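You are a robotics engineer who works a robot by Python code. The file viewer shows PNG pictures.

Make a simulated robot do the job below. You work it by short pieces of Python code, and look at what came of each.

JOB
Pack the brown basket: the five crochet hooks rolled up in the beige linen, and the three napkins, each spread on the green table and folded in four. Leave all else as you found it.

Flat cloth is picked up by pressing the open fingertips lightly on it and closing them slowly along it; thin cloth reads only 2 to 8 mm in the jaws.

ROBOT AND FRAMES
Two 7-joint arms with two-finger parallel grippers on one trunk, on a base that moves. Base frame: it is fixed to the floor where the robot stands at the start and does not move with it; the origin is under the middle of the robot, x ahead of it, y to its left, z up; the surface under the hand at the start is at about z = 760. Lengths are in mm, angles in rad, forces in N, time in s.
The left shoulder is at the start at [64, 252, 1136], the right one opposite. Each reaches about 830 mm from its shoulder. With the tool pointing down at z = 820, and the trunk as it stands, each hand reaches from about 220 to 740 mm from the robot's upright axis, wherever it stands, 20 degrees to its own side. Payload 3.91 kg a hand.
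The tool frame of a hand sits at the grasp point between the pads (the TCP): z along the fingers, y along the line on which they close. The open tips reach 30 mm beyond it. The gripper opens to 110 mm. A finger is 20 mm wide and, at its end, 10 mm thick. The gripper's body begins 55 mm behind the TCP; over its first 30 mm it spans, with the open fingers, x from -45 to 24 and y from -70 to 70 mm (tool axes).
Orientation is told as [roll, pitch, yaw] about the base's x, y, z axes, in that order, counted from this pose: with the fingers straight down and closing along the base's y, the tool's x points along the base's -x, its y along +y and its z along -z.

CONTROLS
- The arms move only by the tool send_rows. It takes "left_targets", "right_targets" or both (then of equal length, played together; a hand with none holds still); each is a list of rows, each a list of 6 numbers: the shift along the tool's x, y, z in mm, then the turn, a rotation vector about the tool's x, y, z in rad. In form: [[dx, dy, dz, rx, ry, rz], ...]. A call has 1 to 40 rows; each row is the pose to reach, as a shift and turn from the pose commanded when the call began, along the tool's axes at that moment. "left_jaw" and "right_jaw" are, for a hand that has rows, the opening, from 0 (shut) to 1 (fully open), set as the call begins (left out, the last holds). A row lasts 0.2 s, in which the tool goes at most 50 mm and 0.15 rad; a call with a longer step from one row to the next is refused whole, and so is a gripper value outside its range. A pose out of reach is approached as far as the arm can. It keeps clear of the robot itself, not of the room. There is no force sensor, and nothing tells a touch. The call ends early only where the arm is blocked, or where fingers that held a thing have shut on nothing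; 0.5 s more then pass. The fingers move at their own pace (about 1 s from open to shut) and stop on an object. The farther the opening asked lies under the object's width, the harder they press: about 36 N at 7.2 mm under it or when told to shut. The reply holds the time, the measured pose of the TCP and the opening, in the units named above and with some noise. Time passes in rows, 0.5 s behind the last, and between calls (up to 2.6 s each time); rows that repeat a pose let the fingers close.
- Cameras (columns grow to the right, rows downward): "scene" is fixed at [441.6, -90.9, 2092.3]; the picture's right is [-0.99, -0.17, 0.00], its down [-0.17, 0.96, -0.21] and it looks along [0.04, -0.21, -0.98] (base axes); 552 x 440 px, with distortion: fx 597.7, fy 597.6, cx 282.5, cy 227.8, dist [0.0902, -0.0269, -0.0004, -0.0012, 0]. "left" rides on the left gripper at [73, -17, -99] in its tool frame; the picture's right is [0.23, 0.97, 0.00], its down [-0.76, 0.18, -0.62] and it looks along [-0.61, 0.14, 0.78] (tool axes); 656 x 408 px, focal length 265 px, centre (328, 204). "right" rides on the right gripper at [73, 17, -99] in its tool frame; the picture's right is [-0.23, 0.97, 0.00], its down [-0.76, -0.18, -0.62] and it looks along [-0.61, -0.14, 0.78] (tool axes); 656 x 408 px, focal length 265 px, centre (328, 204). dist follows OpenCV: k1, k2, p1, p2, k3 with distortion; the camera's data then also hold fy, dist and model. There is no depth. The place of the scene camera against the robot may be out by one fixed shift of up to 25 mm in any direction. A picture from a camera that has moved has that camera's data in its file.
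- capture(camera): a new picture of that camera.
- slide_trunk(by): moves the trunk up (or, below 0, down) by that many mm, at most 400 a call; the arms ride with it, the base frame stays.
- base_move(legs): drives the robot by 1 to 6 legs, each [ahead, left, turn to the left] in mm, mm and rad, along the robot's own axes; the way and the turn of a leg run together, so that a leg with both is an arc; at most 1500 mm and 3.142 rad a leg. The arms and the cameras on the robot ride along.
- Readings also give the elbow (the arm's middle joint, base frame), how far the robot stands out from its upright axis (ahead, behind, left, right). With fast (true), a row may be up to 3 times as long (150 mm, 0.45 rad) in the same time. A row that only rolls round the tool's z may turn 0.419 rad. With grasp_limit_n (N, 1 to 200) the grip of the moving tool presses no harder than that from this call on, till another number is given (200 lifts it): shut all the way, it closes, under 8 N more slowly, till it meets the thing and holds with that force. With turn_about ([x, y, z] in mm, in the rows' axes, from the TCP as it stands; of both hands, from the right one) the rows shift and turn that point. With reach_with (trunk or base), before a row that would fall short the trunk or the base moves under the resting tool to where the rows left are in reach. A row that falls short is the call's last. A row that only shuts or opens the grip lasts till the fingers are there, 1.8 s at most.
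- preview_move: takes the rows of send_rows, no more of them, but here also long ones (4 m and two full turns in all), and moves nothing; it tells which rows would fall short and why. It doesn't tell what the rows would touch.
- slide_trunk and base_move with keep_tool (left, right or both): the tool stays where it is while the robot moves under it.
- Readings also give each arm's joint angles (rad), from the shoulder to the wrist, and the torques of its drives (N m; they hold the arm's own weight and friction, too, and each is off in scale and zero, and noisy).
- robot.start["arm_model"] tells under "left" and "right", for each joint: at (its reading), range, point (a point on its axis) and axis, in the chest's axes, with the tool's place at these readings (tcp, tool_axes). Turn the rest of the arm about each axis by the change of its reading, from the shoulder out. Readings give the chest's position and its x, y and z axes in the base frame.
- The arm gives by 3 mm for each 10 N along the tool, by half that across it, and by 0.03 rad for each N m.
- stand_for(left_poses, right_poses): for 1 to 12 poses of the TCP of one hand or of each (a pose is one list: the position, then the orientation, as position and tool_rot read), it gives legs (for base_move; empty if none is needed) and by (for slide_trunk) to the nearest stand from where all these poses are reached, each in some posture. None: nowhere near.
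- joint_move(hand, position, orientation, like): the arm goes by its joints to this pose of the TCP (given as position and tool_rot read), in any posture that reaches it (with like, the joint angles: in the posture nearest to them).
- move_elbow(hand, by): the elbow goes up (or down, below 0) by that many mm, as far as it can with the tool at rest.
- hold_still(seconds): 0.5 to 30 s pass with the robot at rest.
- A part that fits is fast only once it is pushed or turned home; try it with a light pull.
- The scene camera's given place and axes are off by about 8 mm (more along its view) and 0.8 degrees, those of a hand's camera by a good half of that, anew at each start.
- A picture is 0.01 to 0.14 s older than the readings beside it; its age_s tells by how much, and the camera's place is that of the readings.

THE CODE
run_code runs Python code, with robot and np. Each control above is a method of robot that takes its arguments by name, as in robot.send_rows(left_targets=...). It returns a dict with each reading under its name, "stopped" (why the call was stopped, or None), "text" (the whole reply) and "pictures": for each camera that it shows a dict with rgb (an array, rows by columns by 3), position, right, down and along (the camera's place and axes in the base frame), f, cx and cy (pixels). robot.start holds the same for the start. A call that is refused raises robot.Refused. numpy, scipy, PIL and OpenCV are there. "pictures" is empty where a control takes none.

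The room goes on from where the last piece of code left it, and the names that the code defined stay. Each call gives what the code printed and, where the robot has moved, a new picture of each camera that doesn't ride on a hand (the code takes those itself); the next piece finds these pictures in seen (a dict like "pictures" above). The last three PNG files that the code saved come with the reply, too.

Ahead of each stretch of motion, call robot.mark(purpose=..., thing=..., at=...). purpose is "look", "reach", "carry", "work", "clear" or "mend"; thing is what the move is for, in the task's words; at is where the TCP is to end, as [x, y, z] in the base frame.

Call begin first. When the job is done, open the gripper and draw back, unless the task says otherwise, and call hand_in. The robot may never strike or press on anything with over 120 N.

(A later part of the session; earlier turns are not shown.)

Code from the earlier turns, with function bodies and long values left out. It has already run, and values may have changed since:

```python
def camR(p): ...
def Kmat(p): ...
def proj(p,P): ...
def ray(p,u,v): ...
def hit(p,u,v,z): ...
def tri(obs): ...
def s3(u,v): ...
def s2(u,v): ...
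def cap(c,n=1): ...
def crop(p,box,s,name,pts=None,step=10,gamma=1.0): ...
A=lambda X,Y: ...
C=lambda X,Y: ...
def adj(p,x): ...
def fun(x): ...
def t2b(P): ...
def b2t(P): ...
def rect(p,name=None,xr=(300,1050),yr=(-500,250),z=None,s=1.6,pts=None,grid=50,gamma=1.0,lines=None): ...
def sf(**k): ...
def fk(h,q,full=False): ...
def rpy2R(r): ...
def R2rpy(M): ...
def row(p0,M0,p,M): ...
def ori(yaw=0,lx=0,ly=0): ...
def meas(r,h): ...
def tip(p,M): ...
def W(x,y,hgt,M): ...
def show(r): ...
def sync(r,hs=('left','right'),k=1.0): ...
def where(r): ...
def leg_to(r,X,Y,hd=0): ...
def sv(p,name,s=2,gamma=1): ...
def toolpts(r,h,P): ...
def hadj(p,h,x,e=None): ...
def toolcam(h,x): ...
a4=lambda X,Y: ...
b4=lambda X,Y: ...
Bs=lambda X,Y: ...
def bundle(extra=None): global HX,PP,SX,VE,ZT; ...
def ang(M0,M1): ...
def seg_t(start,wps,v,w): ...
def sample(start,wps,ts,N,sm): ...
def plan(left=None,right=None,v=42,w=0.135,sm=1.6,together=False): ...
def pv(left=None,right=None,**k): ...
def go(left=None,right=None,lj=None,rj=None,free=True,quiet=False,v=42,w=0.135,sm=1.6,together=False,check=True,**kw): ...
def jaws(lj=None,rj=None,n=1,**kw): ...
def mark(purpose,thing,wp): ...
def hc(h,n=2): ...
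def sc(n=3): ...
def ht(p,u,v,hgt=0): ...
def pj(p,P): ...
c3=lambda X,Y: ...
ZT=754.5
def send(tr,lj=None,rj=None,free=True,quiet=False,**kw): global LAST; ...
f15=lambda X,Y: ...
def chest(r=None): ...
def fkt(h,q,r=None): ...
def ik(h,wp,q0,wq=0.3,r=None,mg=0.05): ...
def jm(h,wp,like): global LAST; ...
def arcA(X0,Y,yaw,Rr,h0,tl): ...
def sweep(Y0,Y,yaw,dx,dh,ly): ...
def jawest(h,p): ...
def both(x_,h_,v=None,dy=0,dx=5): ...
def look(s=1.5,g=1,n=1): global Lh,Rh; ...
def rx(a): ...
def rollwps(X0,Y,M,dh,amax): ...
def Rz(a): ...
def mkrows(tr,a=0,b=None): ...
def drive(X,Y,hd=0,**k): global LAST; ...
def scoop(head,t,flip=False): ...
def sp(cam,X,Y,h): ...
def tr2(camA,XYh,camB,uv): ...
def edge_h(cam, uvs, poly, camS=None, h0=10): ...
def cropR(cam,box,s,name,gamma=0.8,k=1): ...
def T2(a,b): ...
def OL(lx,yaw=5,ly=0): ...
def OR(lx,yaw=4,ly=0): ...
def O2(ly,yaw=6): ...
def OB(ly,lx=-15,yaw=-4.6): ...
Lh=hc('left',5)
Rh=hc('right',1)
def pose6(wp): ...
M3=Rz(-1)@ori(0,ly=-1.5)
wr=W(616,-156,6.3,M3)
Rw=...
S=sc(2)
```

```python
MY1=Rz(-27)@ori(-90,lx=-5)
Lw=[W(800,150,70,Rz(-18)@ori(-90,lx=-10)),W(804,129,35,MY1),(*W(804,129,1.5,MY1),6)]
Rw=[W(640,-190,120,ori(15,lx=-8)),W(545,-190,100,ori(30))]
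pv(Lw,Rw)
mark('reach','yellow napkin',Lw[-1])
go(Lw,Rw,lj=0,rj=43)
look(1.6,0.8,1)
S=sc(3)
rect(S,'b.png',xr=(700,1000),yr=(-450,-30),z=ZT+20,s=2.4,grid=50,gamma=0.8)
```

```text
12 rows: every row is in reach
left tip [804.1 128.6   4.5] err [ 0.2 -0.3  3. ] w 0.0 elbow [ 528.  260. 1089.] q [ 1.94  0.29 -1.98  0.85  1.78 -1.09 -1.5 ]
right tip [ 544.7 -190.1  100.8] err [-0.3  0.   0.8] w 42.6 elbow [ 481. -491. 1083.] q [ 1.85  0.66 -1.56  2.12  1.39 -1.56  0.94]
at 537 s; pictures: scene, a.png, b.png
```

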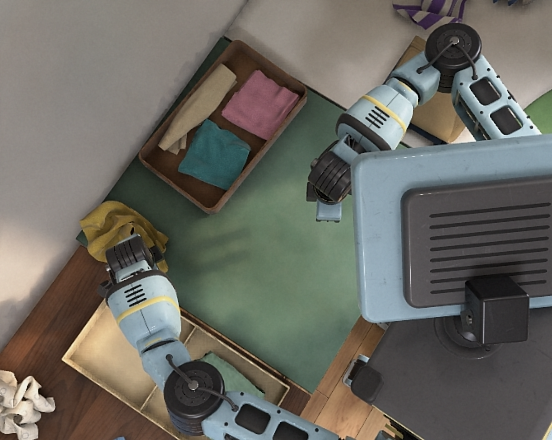

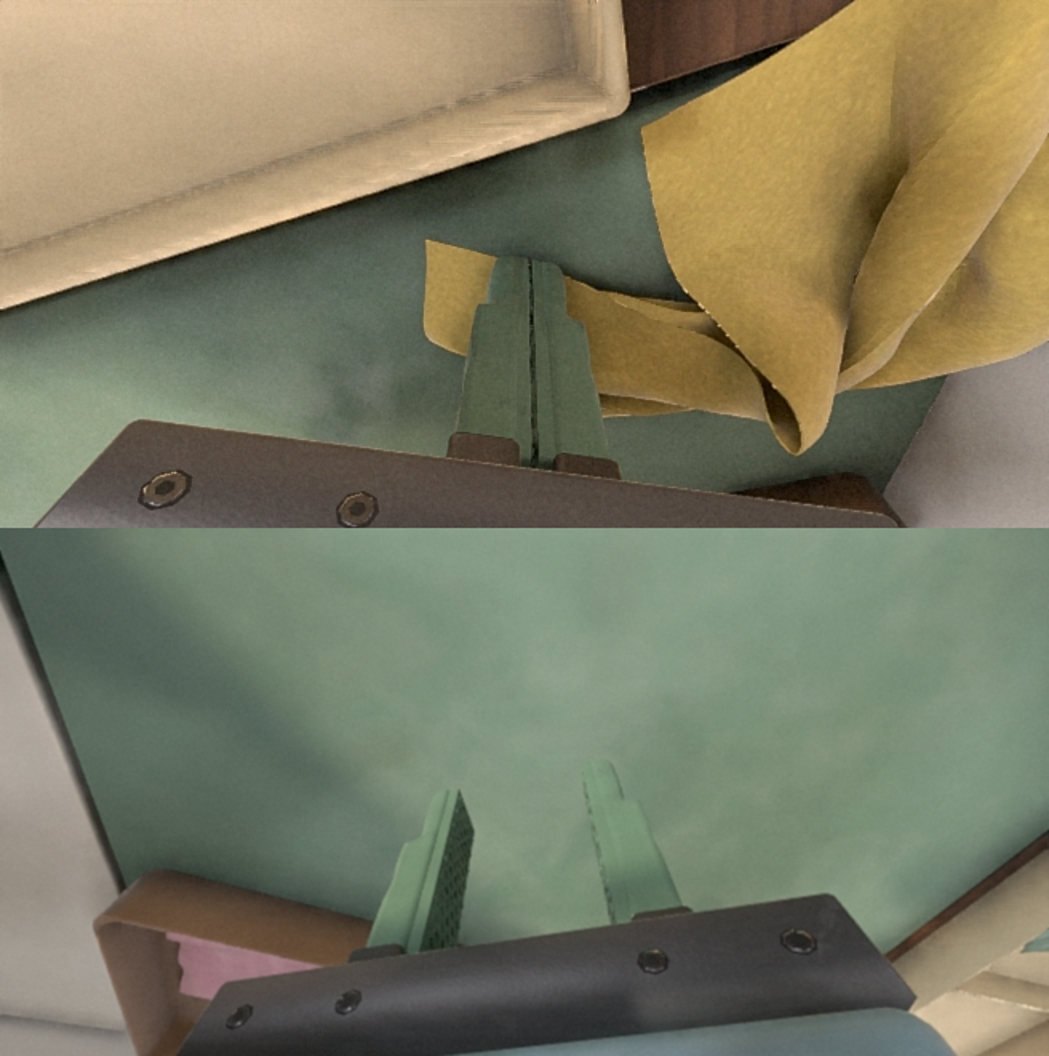

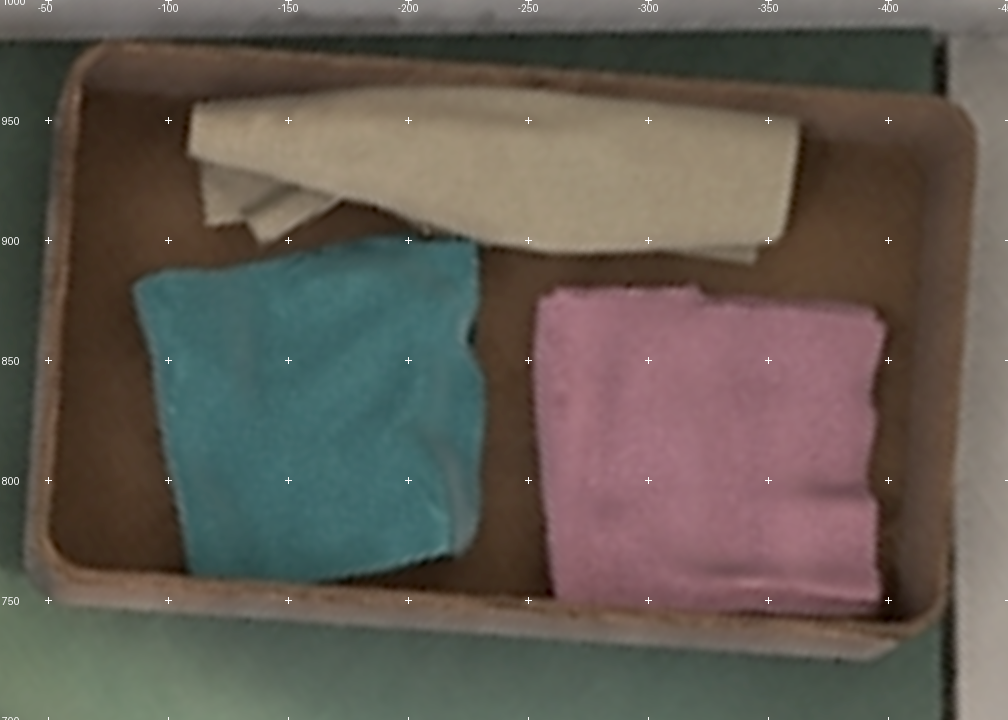

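```python
mark('work','yellow napkin',W(560,-12,3,Rz(30)@ori(-90)))
go(left=[(*W(760,104,2.0,Rz(-12)@ori(-90,lx=-3)),14),(*W(680,58,2.3,Rz(12)@ori(-90,lx=-2)),18),(*W(560,-12,2.8,Rz(30)@ori(-90,lx=-2)),18)])
look(1.6,0.8,1)
S=sc(3)
rect(S,'b.png',xr=(480,1000),yr=(-150,220),z=ZT+5,s=2,grid=50,gamma=0.85)
```

```text
left tip [561.3 -12.3   5.8] err [ 1.1 -0.3  3. ] w 0.0 elbow [ 534.  241. 1150.] q [ 2.13  0.22 -2.17  1.83  1.46 -1.01  0.58]
right tip [ 545.7 -189.9  100.2] err [0.7 0.2 0.2] w 42.6 elbow [ 481. -491. 1084.] q [ 1.85  0.66 -1.56  2.11  1.39 -1.56  0.93]
at 541 s; pictures: scene, a.png, b.png
```

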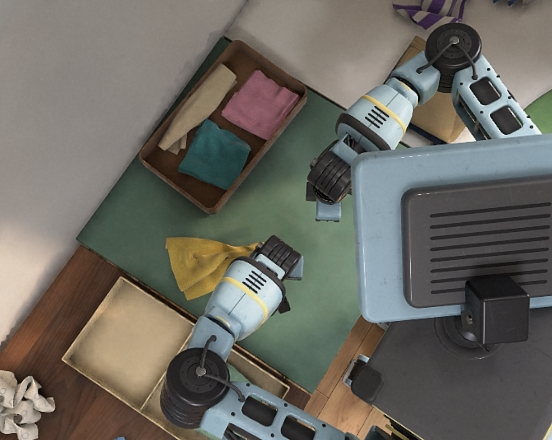

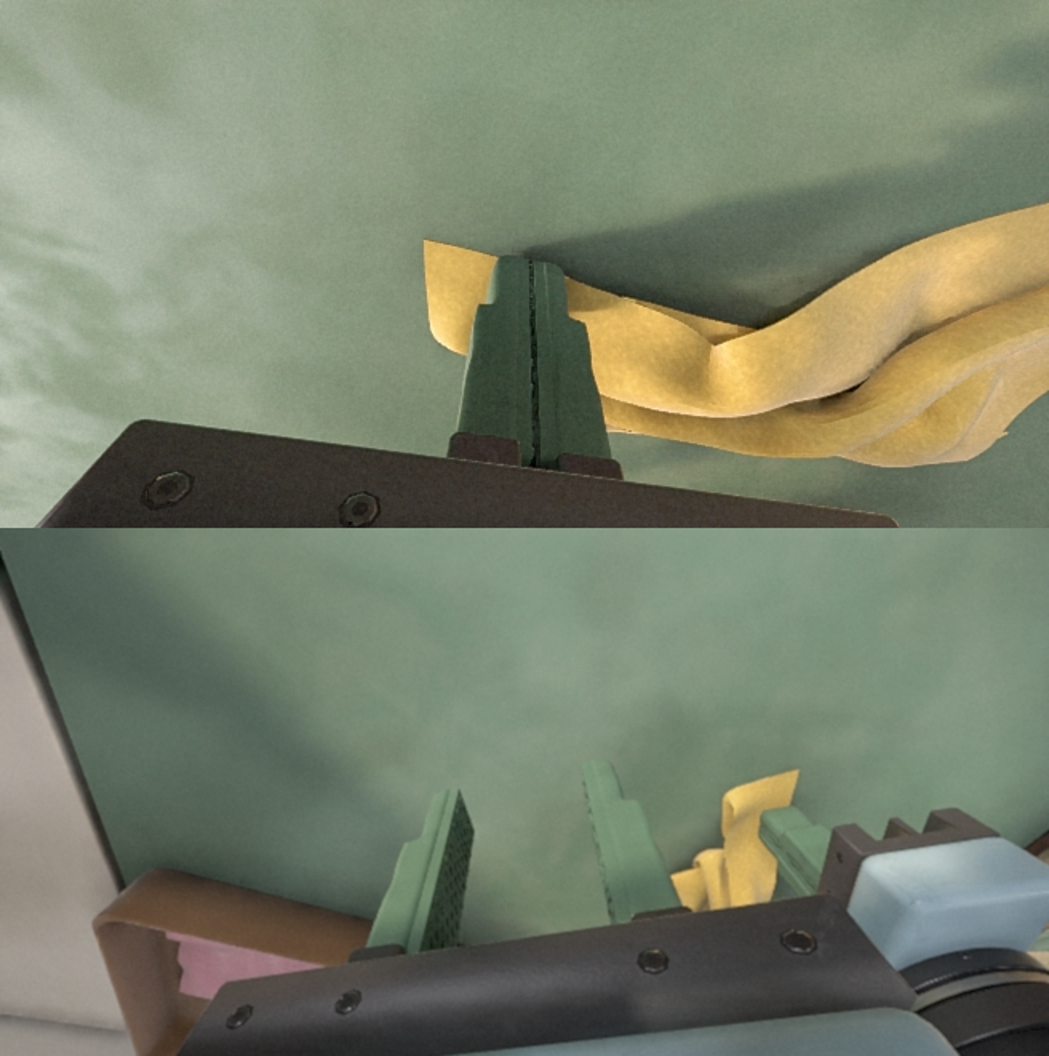

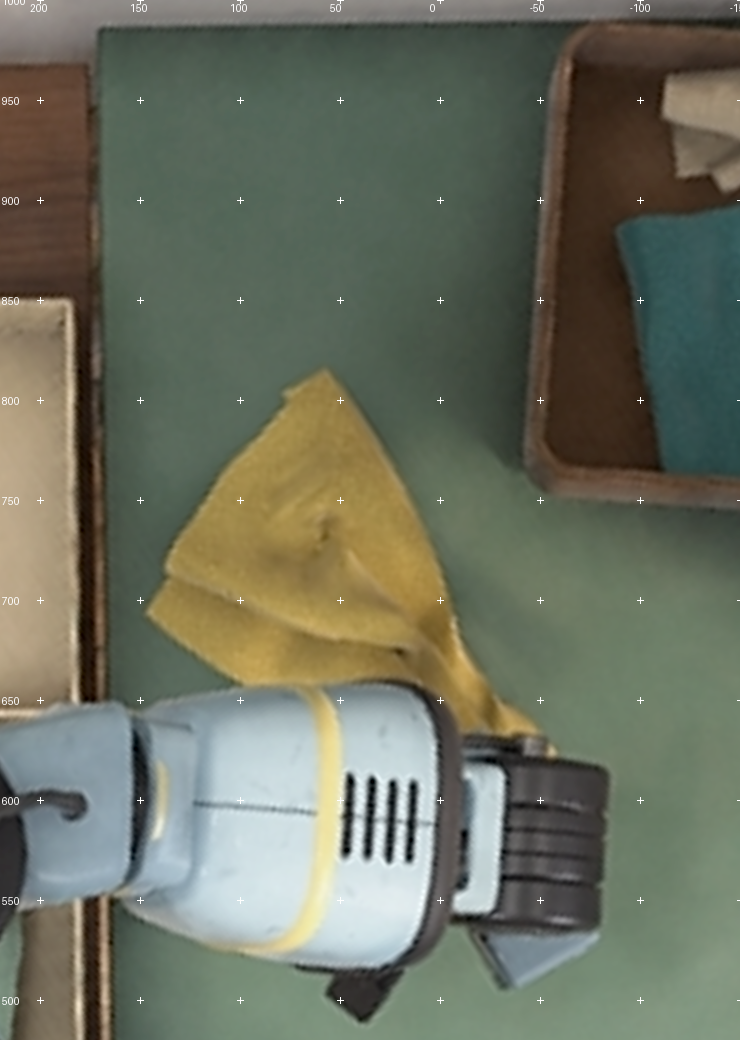

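```python
Y1=ht(Lh,265,150,2); print(Y1,ht(Lh,305,159,2),ht(Lh,269,205,3))
MYL=Rz(-37)@ori(-90,lx=-2); MYR=Rz(32)@ori(0,ly=0)
Lw=[(*W(560,-12,20,Rz(30)@ori(-90,lx=-2)),8),W(590,40,75,Rz(5)@ori(-90)),W(690,128,55,MYL)]
Rw=[W(545,-185,100,ori(30)),W(548,-100,85,MYR),W(552,-28,55,MYR)]
mark('reach','yellow napkin',W(552,-28,5,MYR))
go(Lw,Rw,lj=40,rj=40,together=True)
look(1.6,0.8,2)
crop(Lh,(230,50,520,270),3,'b.png',gamma=0.9)
crop(Rh,(200,50,490,270),3,'c.png',gamma=0.9)
```

```text
[528.57 -22.65   2.  ] [546.81 -13.44   2.  ] [549.89 -50.1    3.  ]
left tip [689.9 127.9  54.8] err [-0.  -0.1 -0.2] w 40.0 elbow [ 501.  342. 1162.] q [ 2.18  0.54 -2.11  1.57  1.7  -1.08 -1.25]
right tip [551.8 -28.6  55.1] err [-0.1 -0.7  0.1] w 39.6 elbow [ 526. -335. 1049.] q [ 1.78  0.16 -1.61  1.73  1.31 -1.53  1.02]
at 545 s; pictures: scene, a.png, b.png, c.png
```

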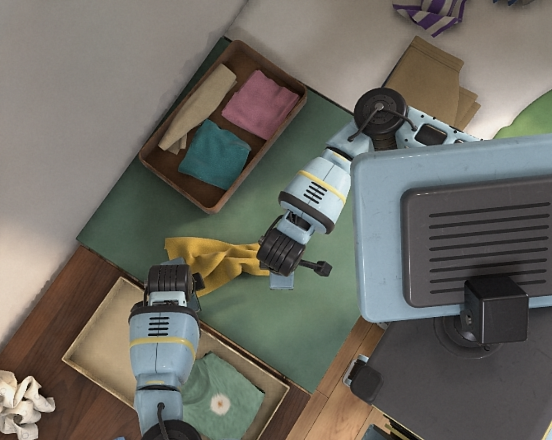

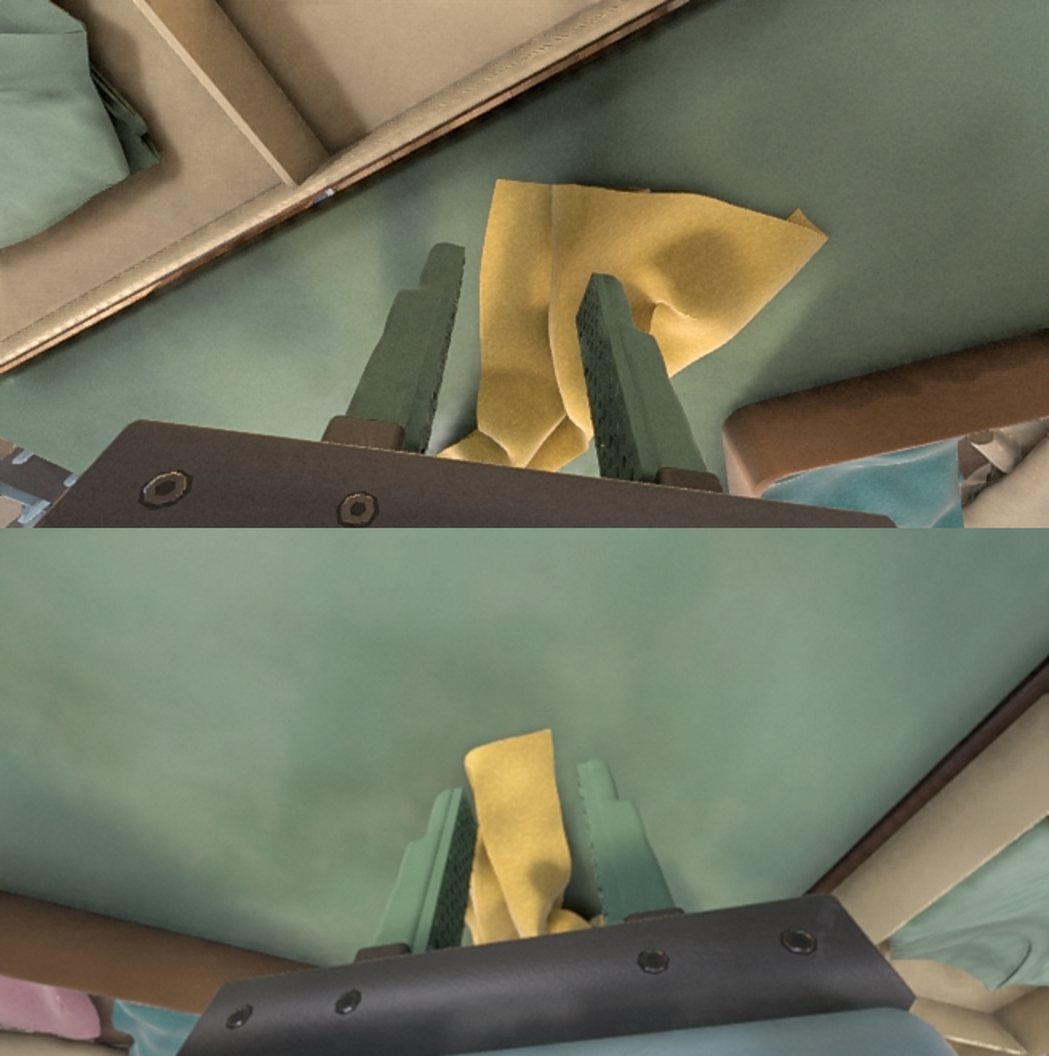

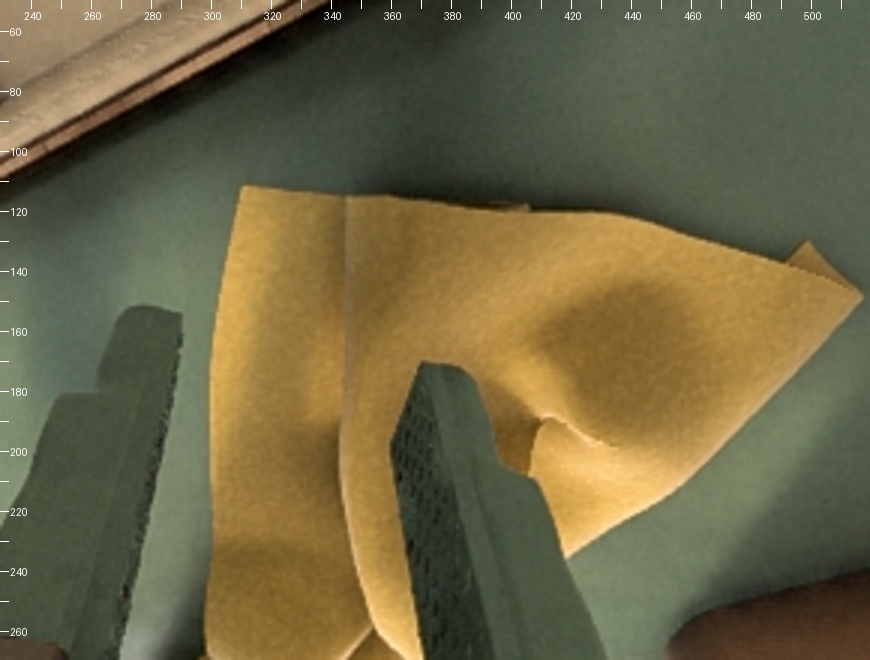

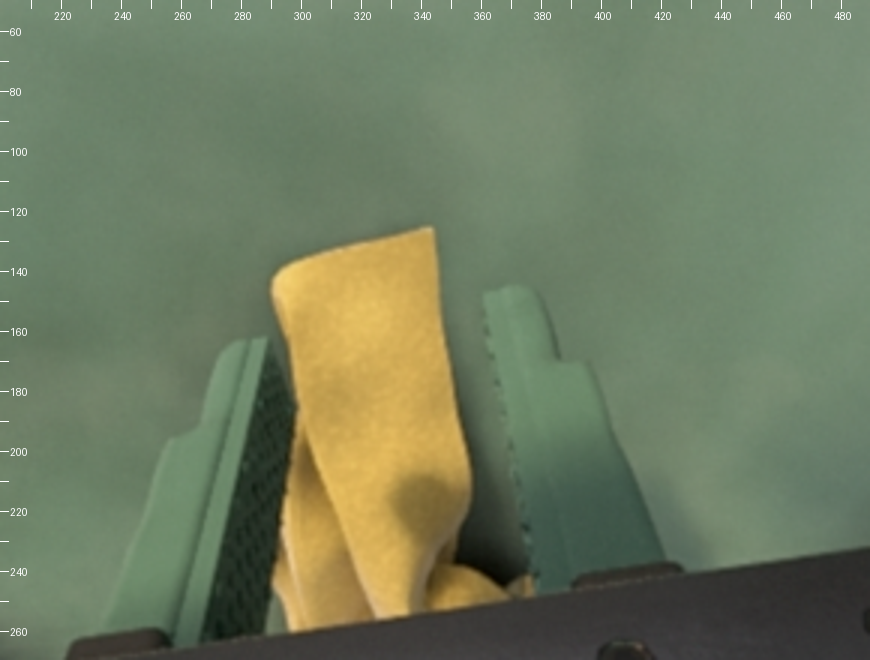

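```python
for nm,uv,h in [('corner',(310,111),2),('edge',(302,150),2),('edge2',(299,200),2),('pleat',(345,115),6),('pleat2',(344,165),6),('pleat3',(343,200),6)]: print('L',nm,ht(Lh,*uv,h))
for nm,uv,h in [('corner',(343,125),6),('edge',(346,165),6),('fold',(291,143),12),('fold2',(297,180),12),('end',(305,135),10)]: print('R',nm,ht(Rh,*uv,h))
rect(Lh,'a.png',xr=(640,760),yr=(60,180),z=ZT+3,s=7,grid=10,gamma=0.9)
rect(Rh,'b.png',xr=(500,620),yr=(-80,40),z=ZT+7,s=7,grid=10,gamma=0.9)
```

```text
L corner [687.88 147.04   2.  ]
L edge [670.25 124.81   2.  ]
L edge2 [646.96  86.23   2.  ]
L pleat [707.56 136.6    6.  ]
L pleat2 [693.11 103.09   6.  ]
L pleat3 [680.18  73.72   6.  ]
R corner [541.01 -21.01   6.  ]
R edge [570.14  -7.09   6.  ]
R fold [563.54 -52.28  12.  ]
R fold2 [592.32 -39.98  12.  ]
R end [555.32 -44.44  10.  ]
at 545 s; pictures: a.png, b.png
```

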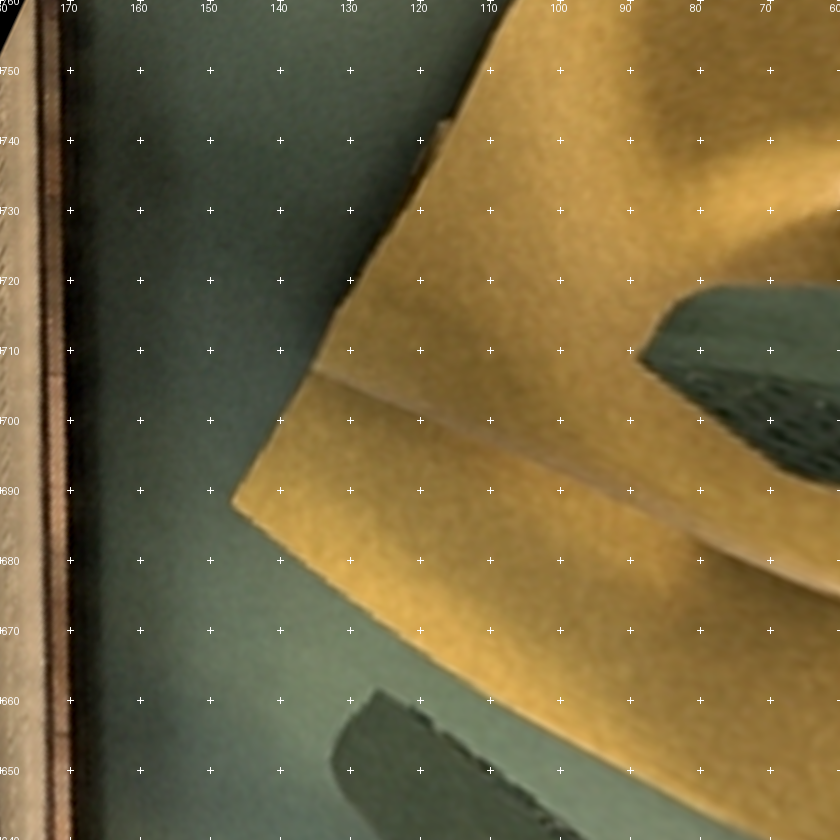

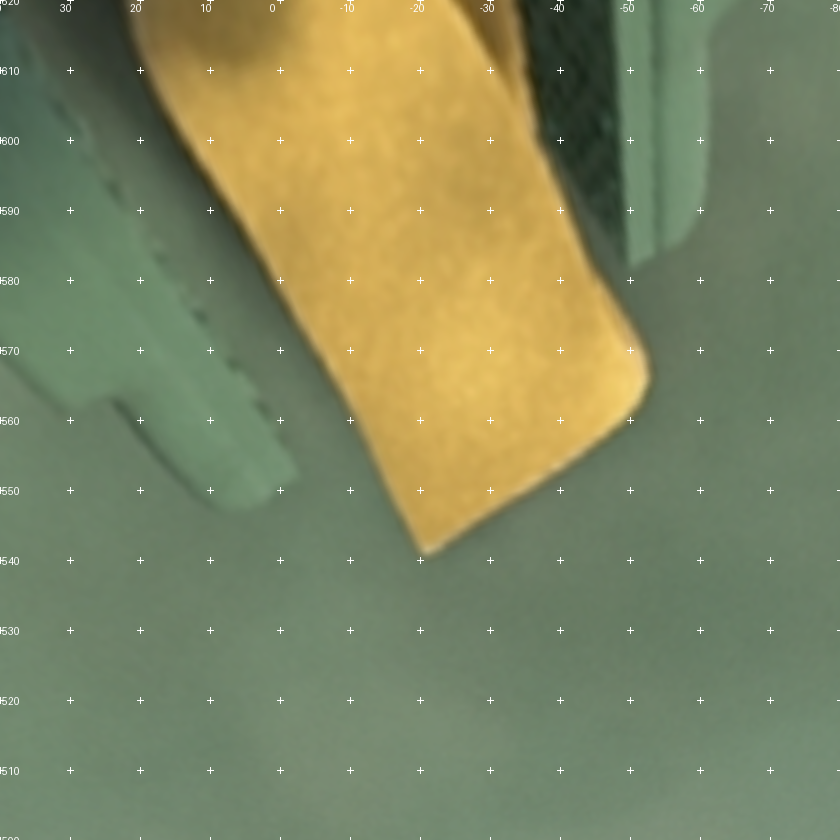

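```python
MYL=Rz(-38)@ori(-90,lx=-3); MYR=Rz(27)@ori(0,ly=2.5)
cl=np.array([683.3,125.3]); nl=np.array([0.78,-0.62]); cr=np.array([559.2,-25.7]); nr=np.array([0.46,-0.89])
mark('reach','yellow napkin',W(*cr,5,MYR))
go([W(*cl,25,MYL),(*W(*cl,1.8,MYL),6)],[W(*cr,27,MYR),(*W(*cr,5.0,MYR),6)],lj=27,rj=33,v=15)
go([(*W(*(cl+12*nl),1.8,MYL),1.3)],[(*W(*(cr+14*nr),5.0,MYR),1.3)],lj=0,rj=0,grasp_limit_n=7.8)
jaws(0,0,n=1,grasp_limit_n=25)
look(1.6,0.8,2)
crop(Lh,(270,100,420,270),5,'b.png',gamma=0.9)
crop(Rh,(250,100,400,270),5,'c.png',gamma=0.9)
```

```text
left tip [683.6 125.4   4. ] err [ 0.4 -0.1  2.2] w 26.9 elbow [ 505.  335. 1136.] q [ 2.09  0.52 -2.15  1.54  1.62 -0.98 -1.23]
right tip [558.9 -25.5   6.8] err [-0.4  0.3  1.8] w 32.6 elbow [ 520. -319. 1030.] q [ 1.72  0.11 -1.69  1.62  1.22 -1.48  1.08]
left tip [692.2 118.3   4.4] err [-0.7  0.5  2.5] w 0.0 elbow [ 508.  327. 1133.] q [ 2.07  0.49 -2.13  1.5   1.63 -0.98 -1.25]
right tip [564.5 -36.4   7.5] err [-1.1  1.7  2.5] w 2.4 elbow [ 520. -331. 1030.] q [ 1.72  0.15 -1.68  1.63  1.23 -1.48  1.06]
left tip [692.2 118.3   4.4] err [-0.7  0.5  2.5] w 0.0 elbow [ 508.  327. 1133.] q [ 2.07  0.49 -2.13  1.5   1.63 -0.98 -1.25]
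right tip [564.9 -36.8   7.6] err [-0.8  1.3  2.6] w 2.2 elbow [ 520. -331. 1030.] q [ 1.72  0.15 -1.68  1.64  1.22 -1.48  1.06]
at 555 s; pictures: scene, a.png, b.png, c.png
```

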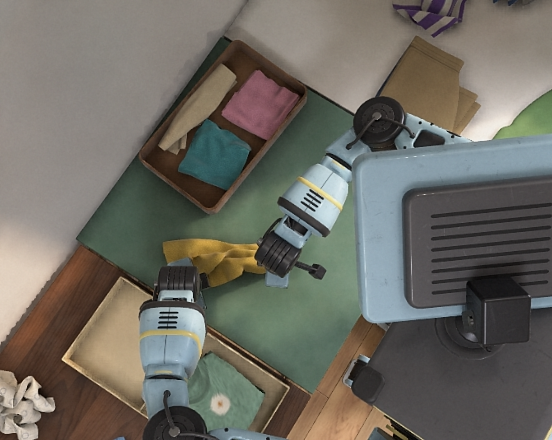

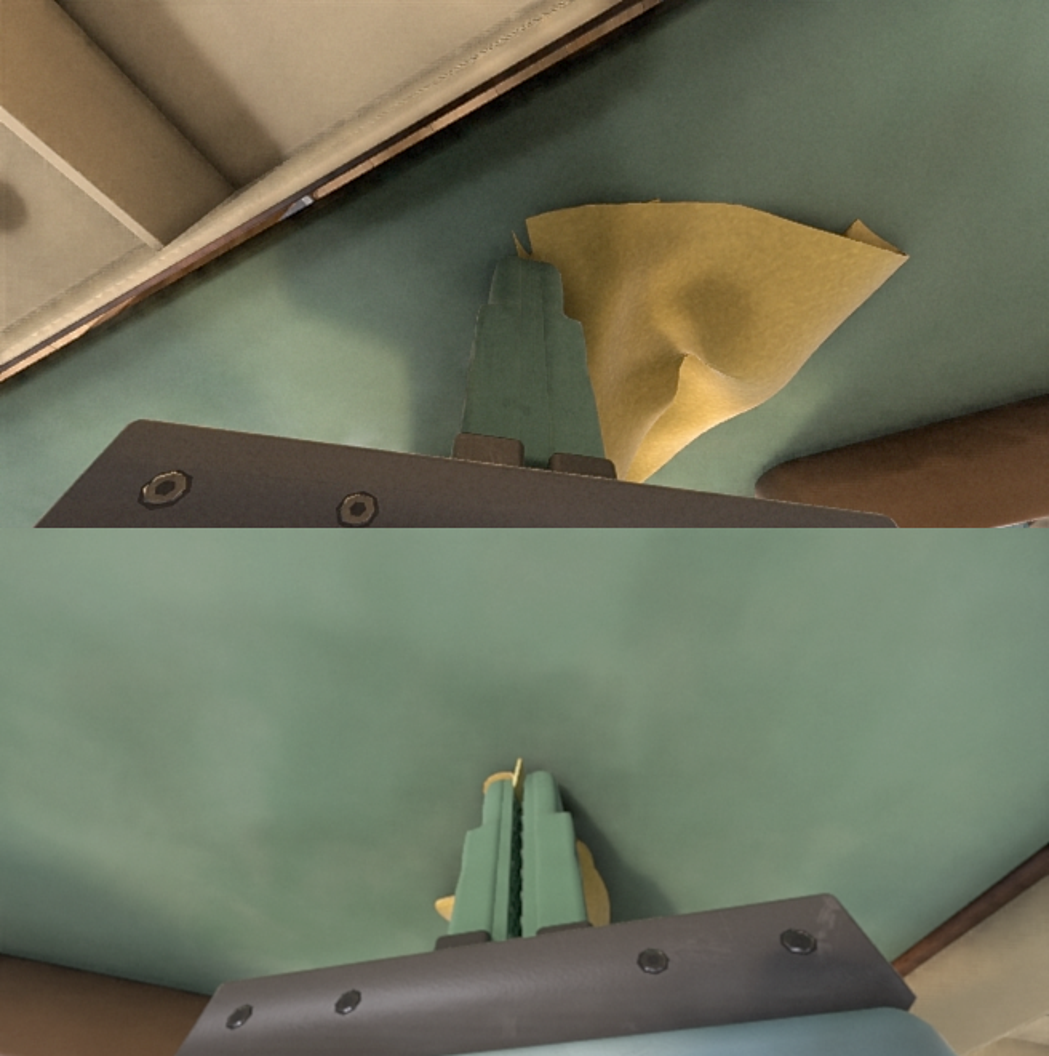

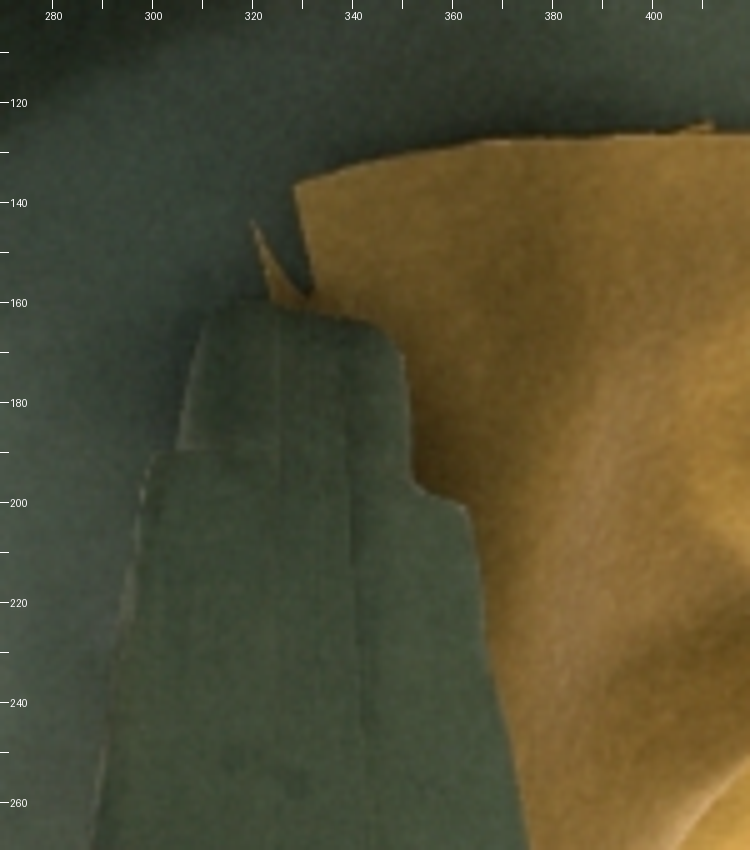

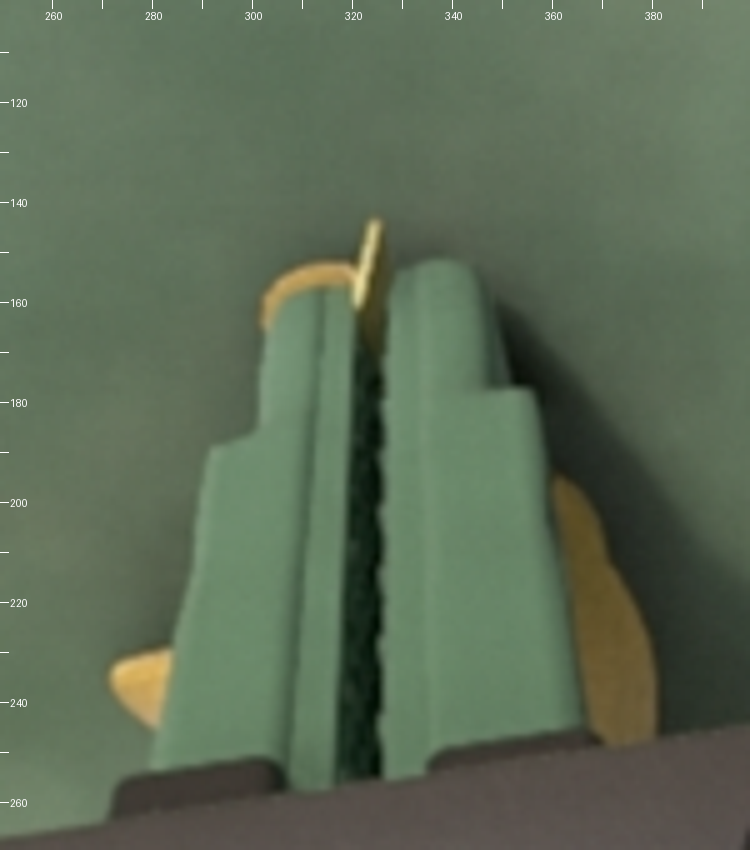

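```python
mark('mend','yellow napkin',W(700,112,45,MYL))
go(left=[(*W(692,118,20,MYL),8),W(700,110,48,MYL)],lj=36,grasp_limit_n=25)
look(1.6,0.8,2)
crop(Lh,(230,50,560,270),3,'b.png',gamma=0.9)
rect(Lh,'c.png',xr=(620,840),yr=(-20,180),z=ZT+4,s=4.5,grid=20,gamma=0.9)
```

```text
left tip [699.3 109.7  48.4] err [-0.8 -0.1  0.4] w 36.0 elbow [ 508.  327. 1157.] q [ 2.15  0.49 -2.1   1.52  1.7  -1.05 -1.26]
right tip [565.3 -37.    7.6] err [-0.4  1.1  2.6] w 2.2 elbow [ 520. -331. 1031.] q [ 1.72  0.15 -1.68  1.64  1.22 -1.48  1.06]
at 556 s; pictures: scene, a.png, b.png, c.png
```

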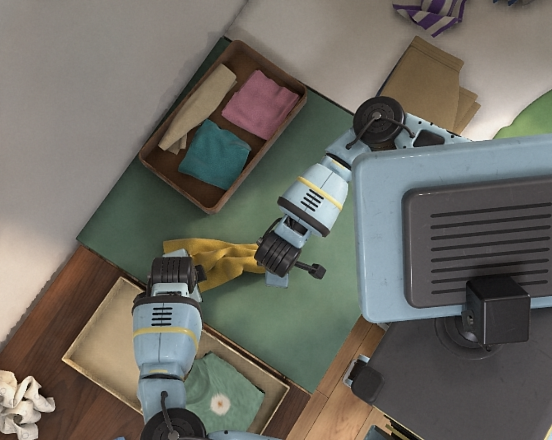

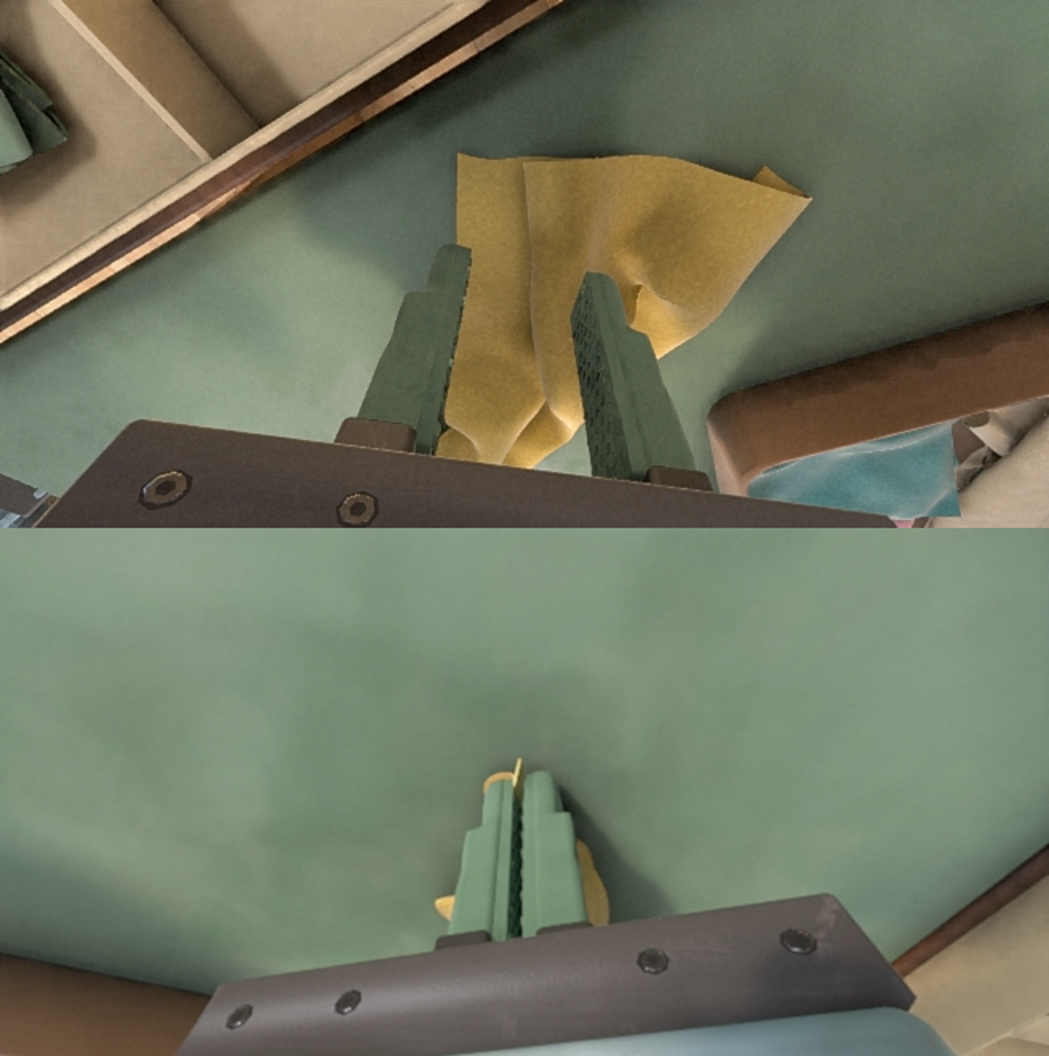

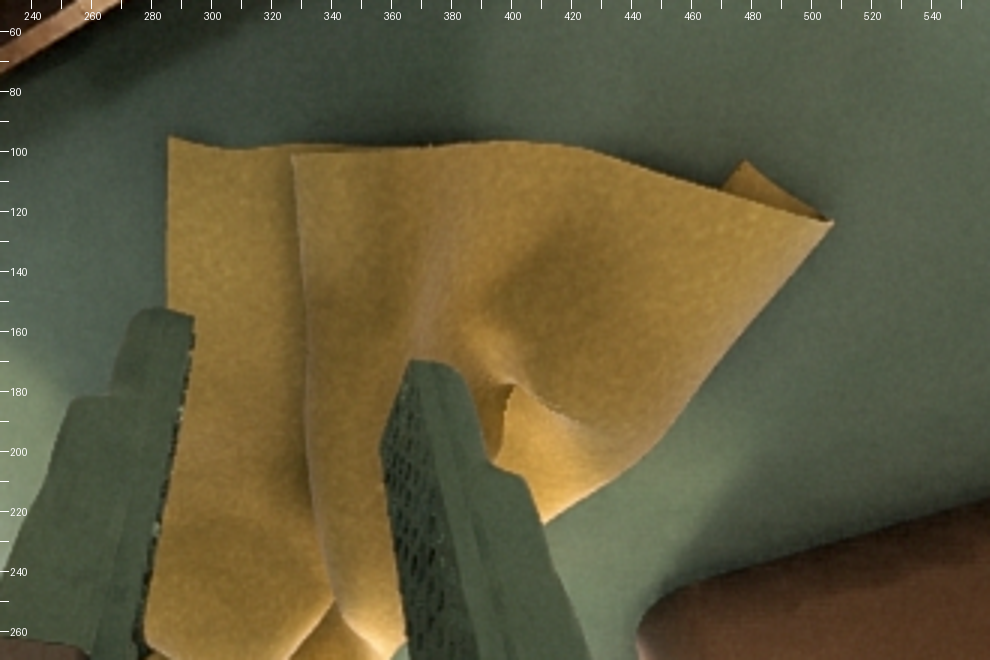

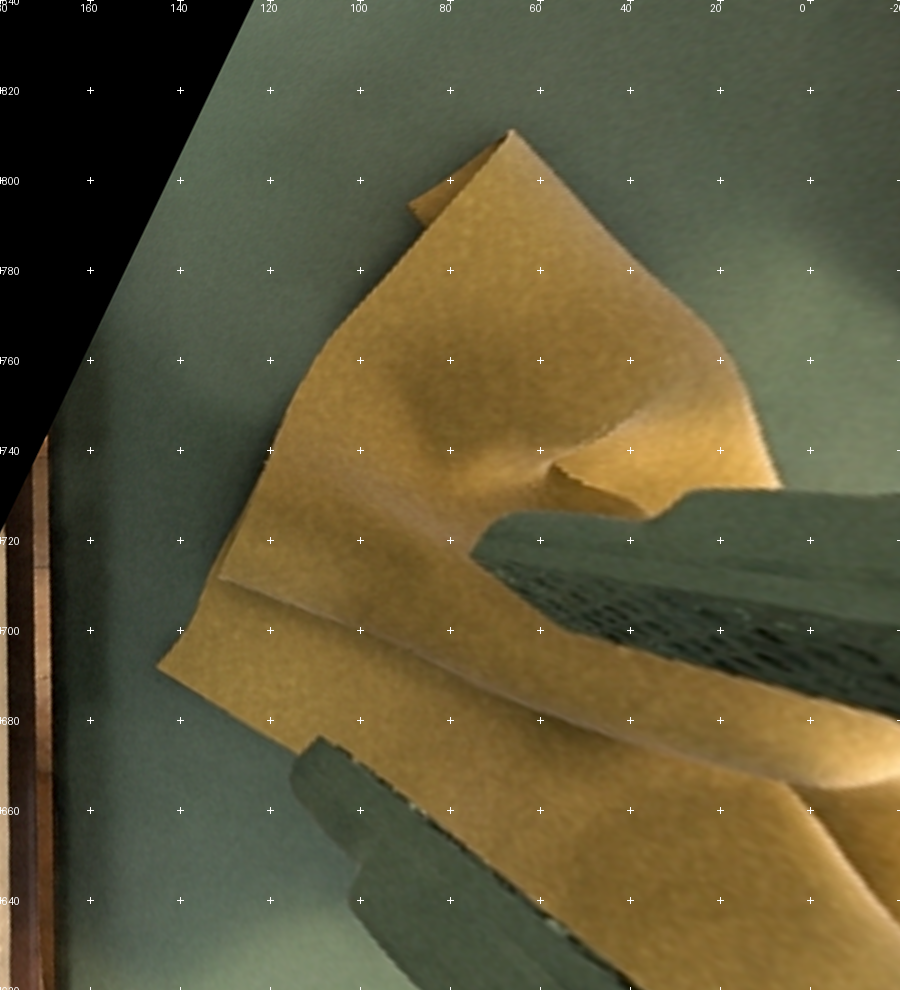

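```python
MYL=Rz(-32)@ori(-90)
nl=np.array([0.85,-0.53]); c0=np.array([716.5,108.5])
mark('mend','yellow napkin',W(*(c0+26*nl),2,MYL))
go(left=[W(*c0,28,MYL),(*W(*c0,1.8,MYL),6)],lj=52,v=12)
go(left=[(*W(*(c0+26*nl),1.8,MYL),9)],lj=104)
go(left=[(*W(*(c0+26*nl),16,MYL),7),W(*(c0-18*nl),45,MYL)],quiet=True)
jaws(44,None,n=1)
look(1.6,0.8,2)
rect(Lh,'c.png',xr=(620,840),yr=(-20,180),z=ZT+4,s=4.5,grid=20,gamma=0.9)
```

```text
left tip [716.4 108.9   4.5] err [-0.   0.4  2.7] w 51.9 elbow [ 520.  297. 1122.] q [ 2.04  0.4  -2.09  1.31  1.72 -1.07 -1.26]
right tip [565.2 -37.    7.6] err [-0.5  1.1  2.6] w 2.2 elbow [ 520. -331. 1031.] q [ 1.72  0.15 -1.68  1.64  1.22 -1.48  1.06]
left tip [737.5  95.1   3.7] err [-0.9  0.3  1.9] w 103.9 elbow [ 526.  273. 1112.] q [ 2.    0.32 -2.06  1.16  1.75 -1.11 -1.33]
right tip [565.2 -37.    7.6] err [-0.5  1.1  2.6] w 2.2 elbow [ 520. -331. 1031.] q [ 1.72  0.15 -1.68  1.64  1.22 -1.48  1.06]
left tip [700.7 118.2  44.7] err [-0.6  0.2 -0.3] w 43.8 elbow [ 510.  322. 1152.] q [ 2.13  0.48 -2.09  1.46  1.72 -1.11 -1.2 ]
right tip [565.4 -37.5   7.5] err [-0.3  0.6  2.5] w 2.2 elbow [ 520. -331. 1030.] q [ 1.72  0.15 -1.68  1.64  1.22 -1.48  1.06]
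at 563 s; pictures: scene, a.png, c.png
```

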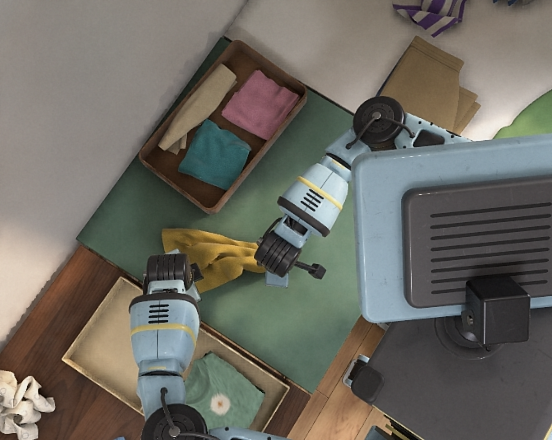

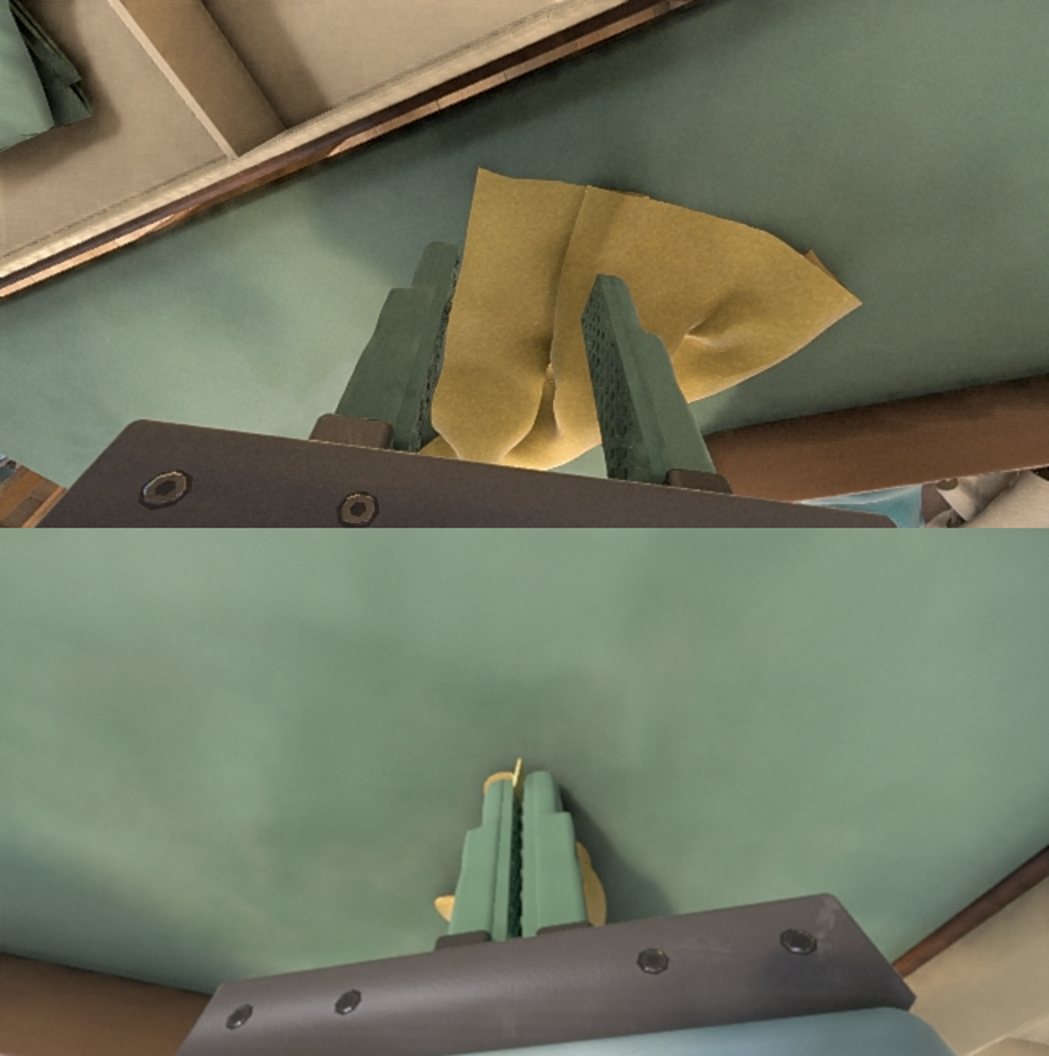

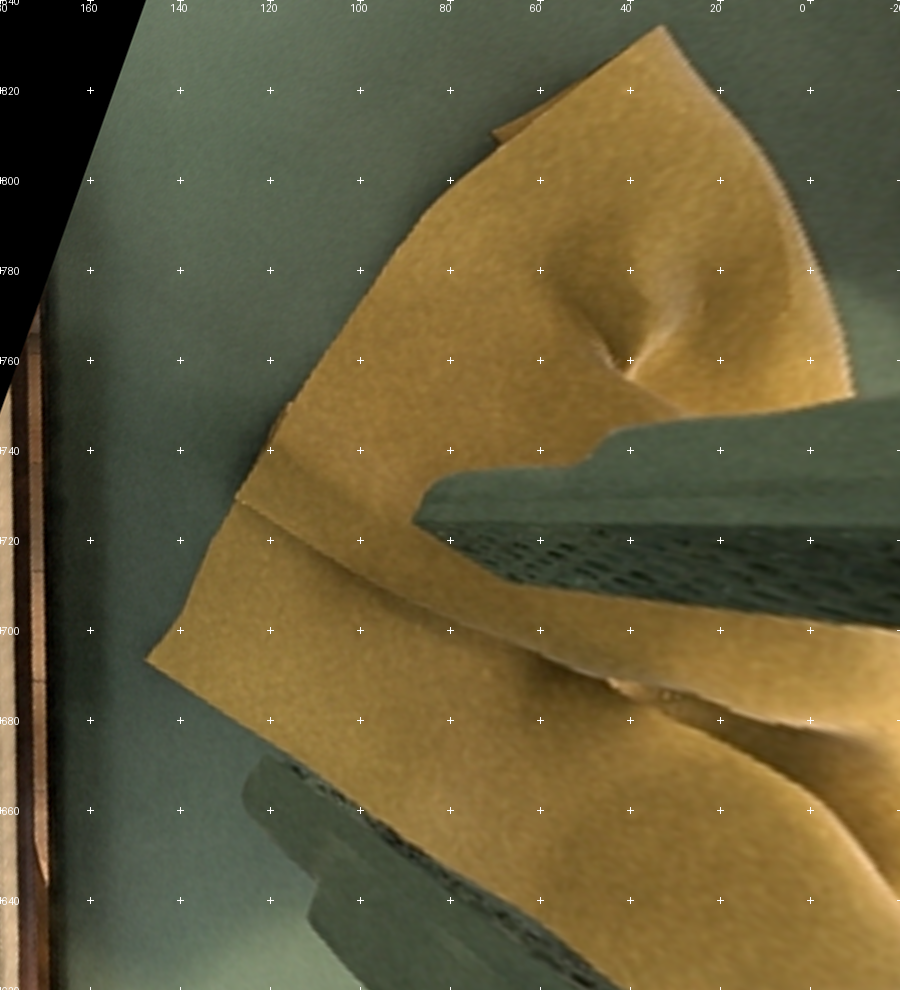

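```python
MYL=Rz(-35.5)@ori(-90,lx=-2.5); nl=np.array([0.81,-0.58]); cl=np.array([696.8,125.0])
mark('mend','yellow napkin',W(*cl,2,MYL))
go(left=[W(*cl,25,MYL),(*W(*cl,1.6,MYL),6)],lj=41,v=12)
go(left=[(*W(*(cl+9*nl),1.6,MYL),0.7)],lj=0,grasp_limit_n=7.8)
jaws(0,None,n=1,grasp_limit_n=25)
look(1.6,0.8,1)
crop(Lh,(270,100,420,270),5,'b.png',gamma=0.9)
```

```text
left tip [696.5 124.8   4.2] err [-0.1 -0.2  2.6] w 40.7 elbow [ 509.  328. 1131.] q [ 2.07  0.49 -2.12  1.47  1.66 -1.   -1.24]
right tip [565.4 -37.6   7.5] err [-0.4  0.5  2.5] w 2.2 elbow [ 520. -331. 1030.] q [ 1.72  0.15 -1.68  1.64  1.22 -1.48  1.06]
left tip [703.8 120.3   3.9] err [-0.4  0.5  2.3] w 2.4 elbow [ 511.  322. 1128.] q [ 2.06  0.48 -2.11  1.43  1.66 -1.01 -1.26]
right tip [565.4 -37.6   7.5] err [-0.4  0.5  2.5] w 2.2 elbow [ 520. -331. 1030.] q [ 1.72  0.15 -1.68  1.64  1.22 -1.48  1.06]
left tip [704.4 119.5   4. ] err [ 0.1 -0.3  2.4] w 2.2 elbow [ 511.  322. 1128.] q [ 2.06  0.48 -2.11  1.44  1.65 -1.01 -1.25]
right tip [565.4 -37.5   7.5] err [-0.4  0.6  2.5] w 2.2 elbow [ 520. -331. 1030.] q [ 1.72  0.15 -1.68  1.64  1.22 -1.48  1.06]
at 572 s; pictures: scene, a.png, b.png
```

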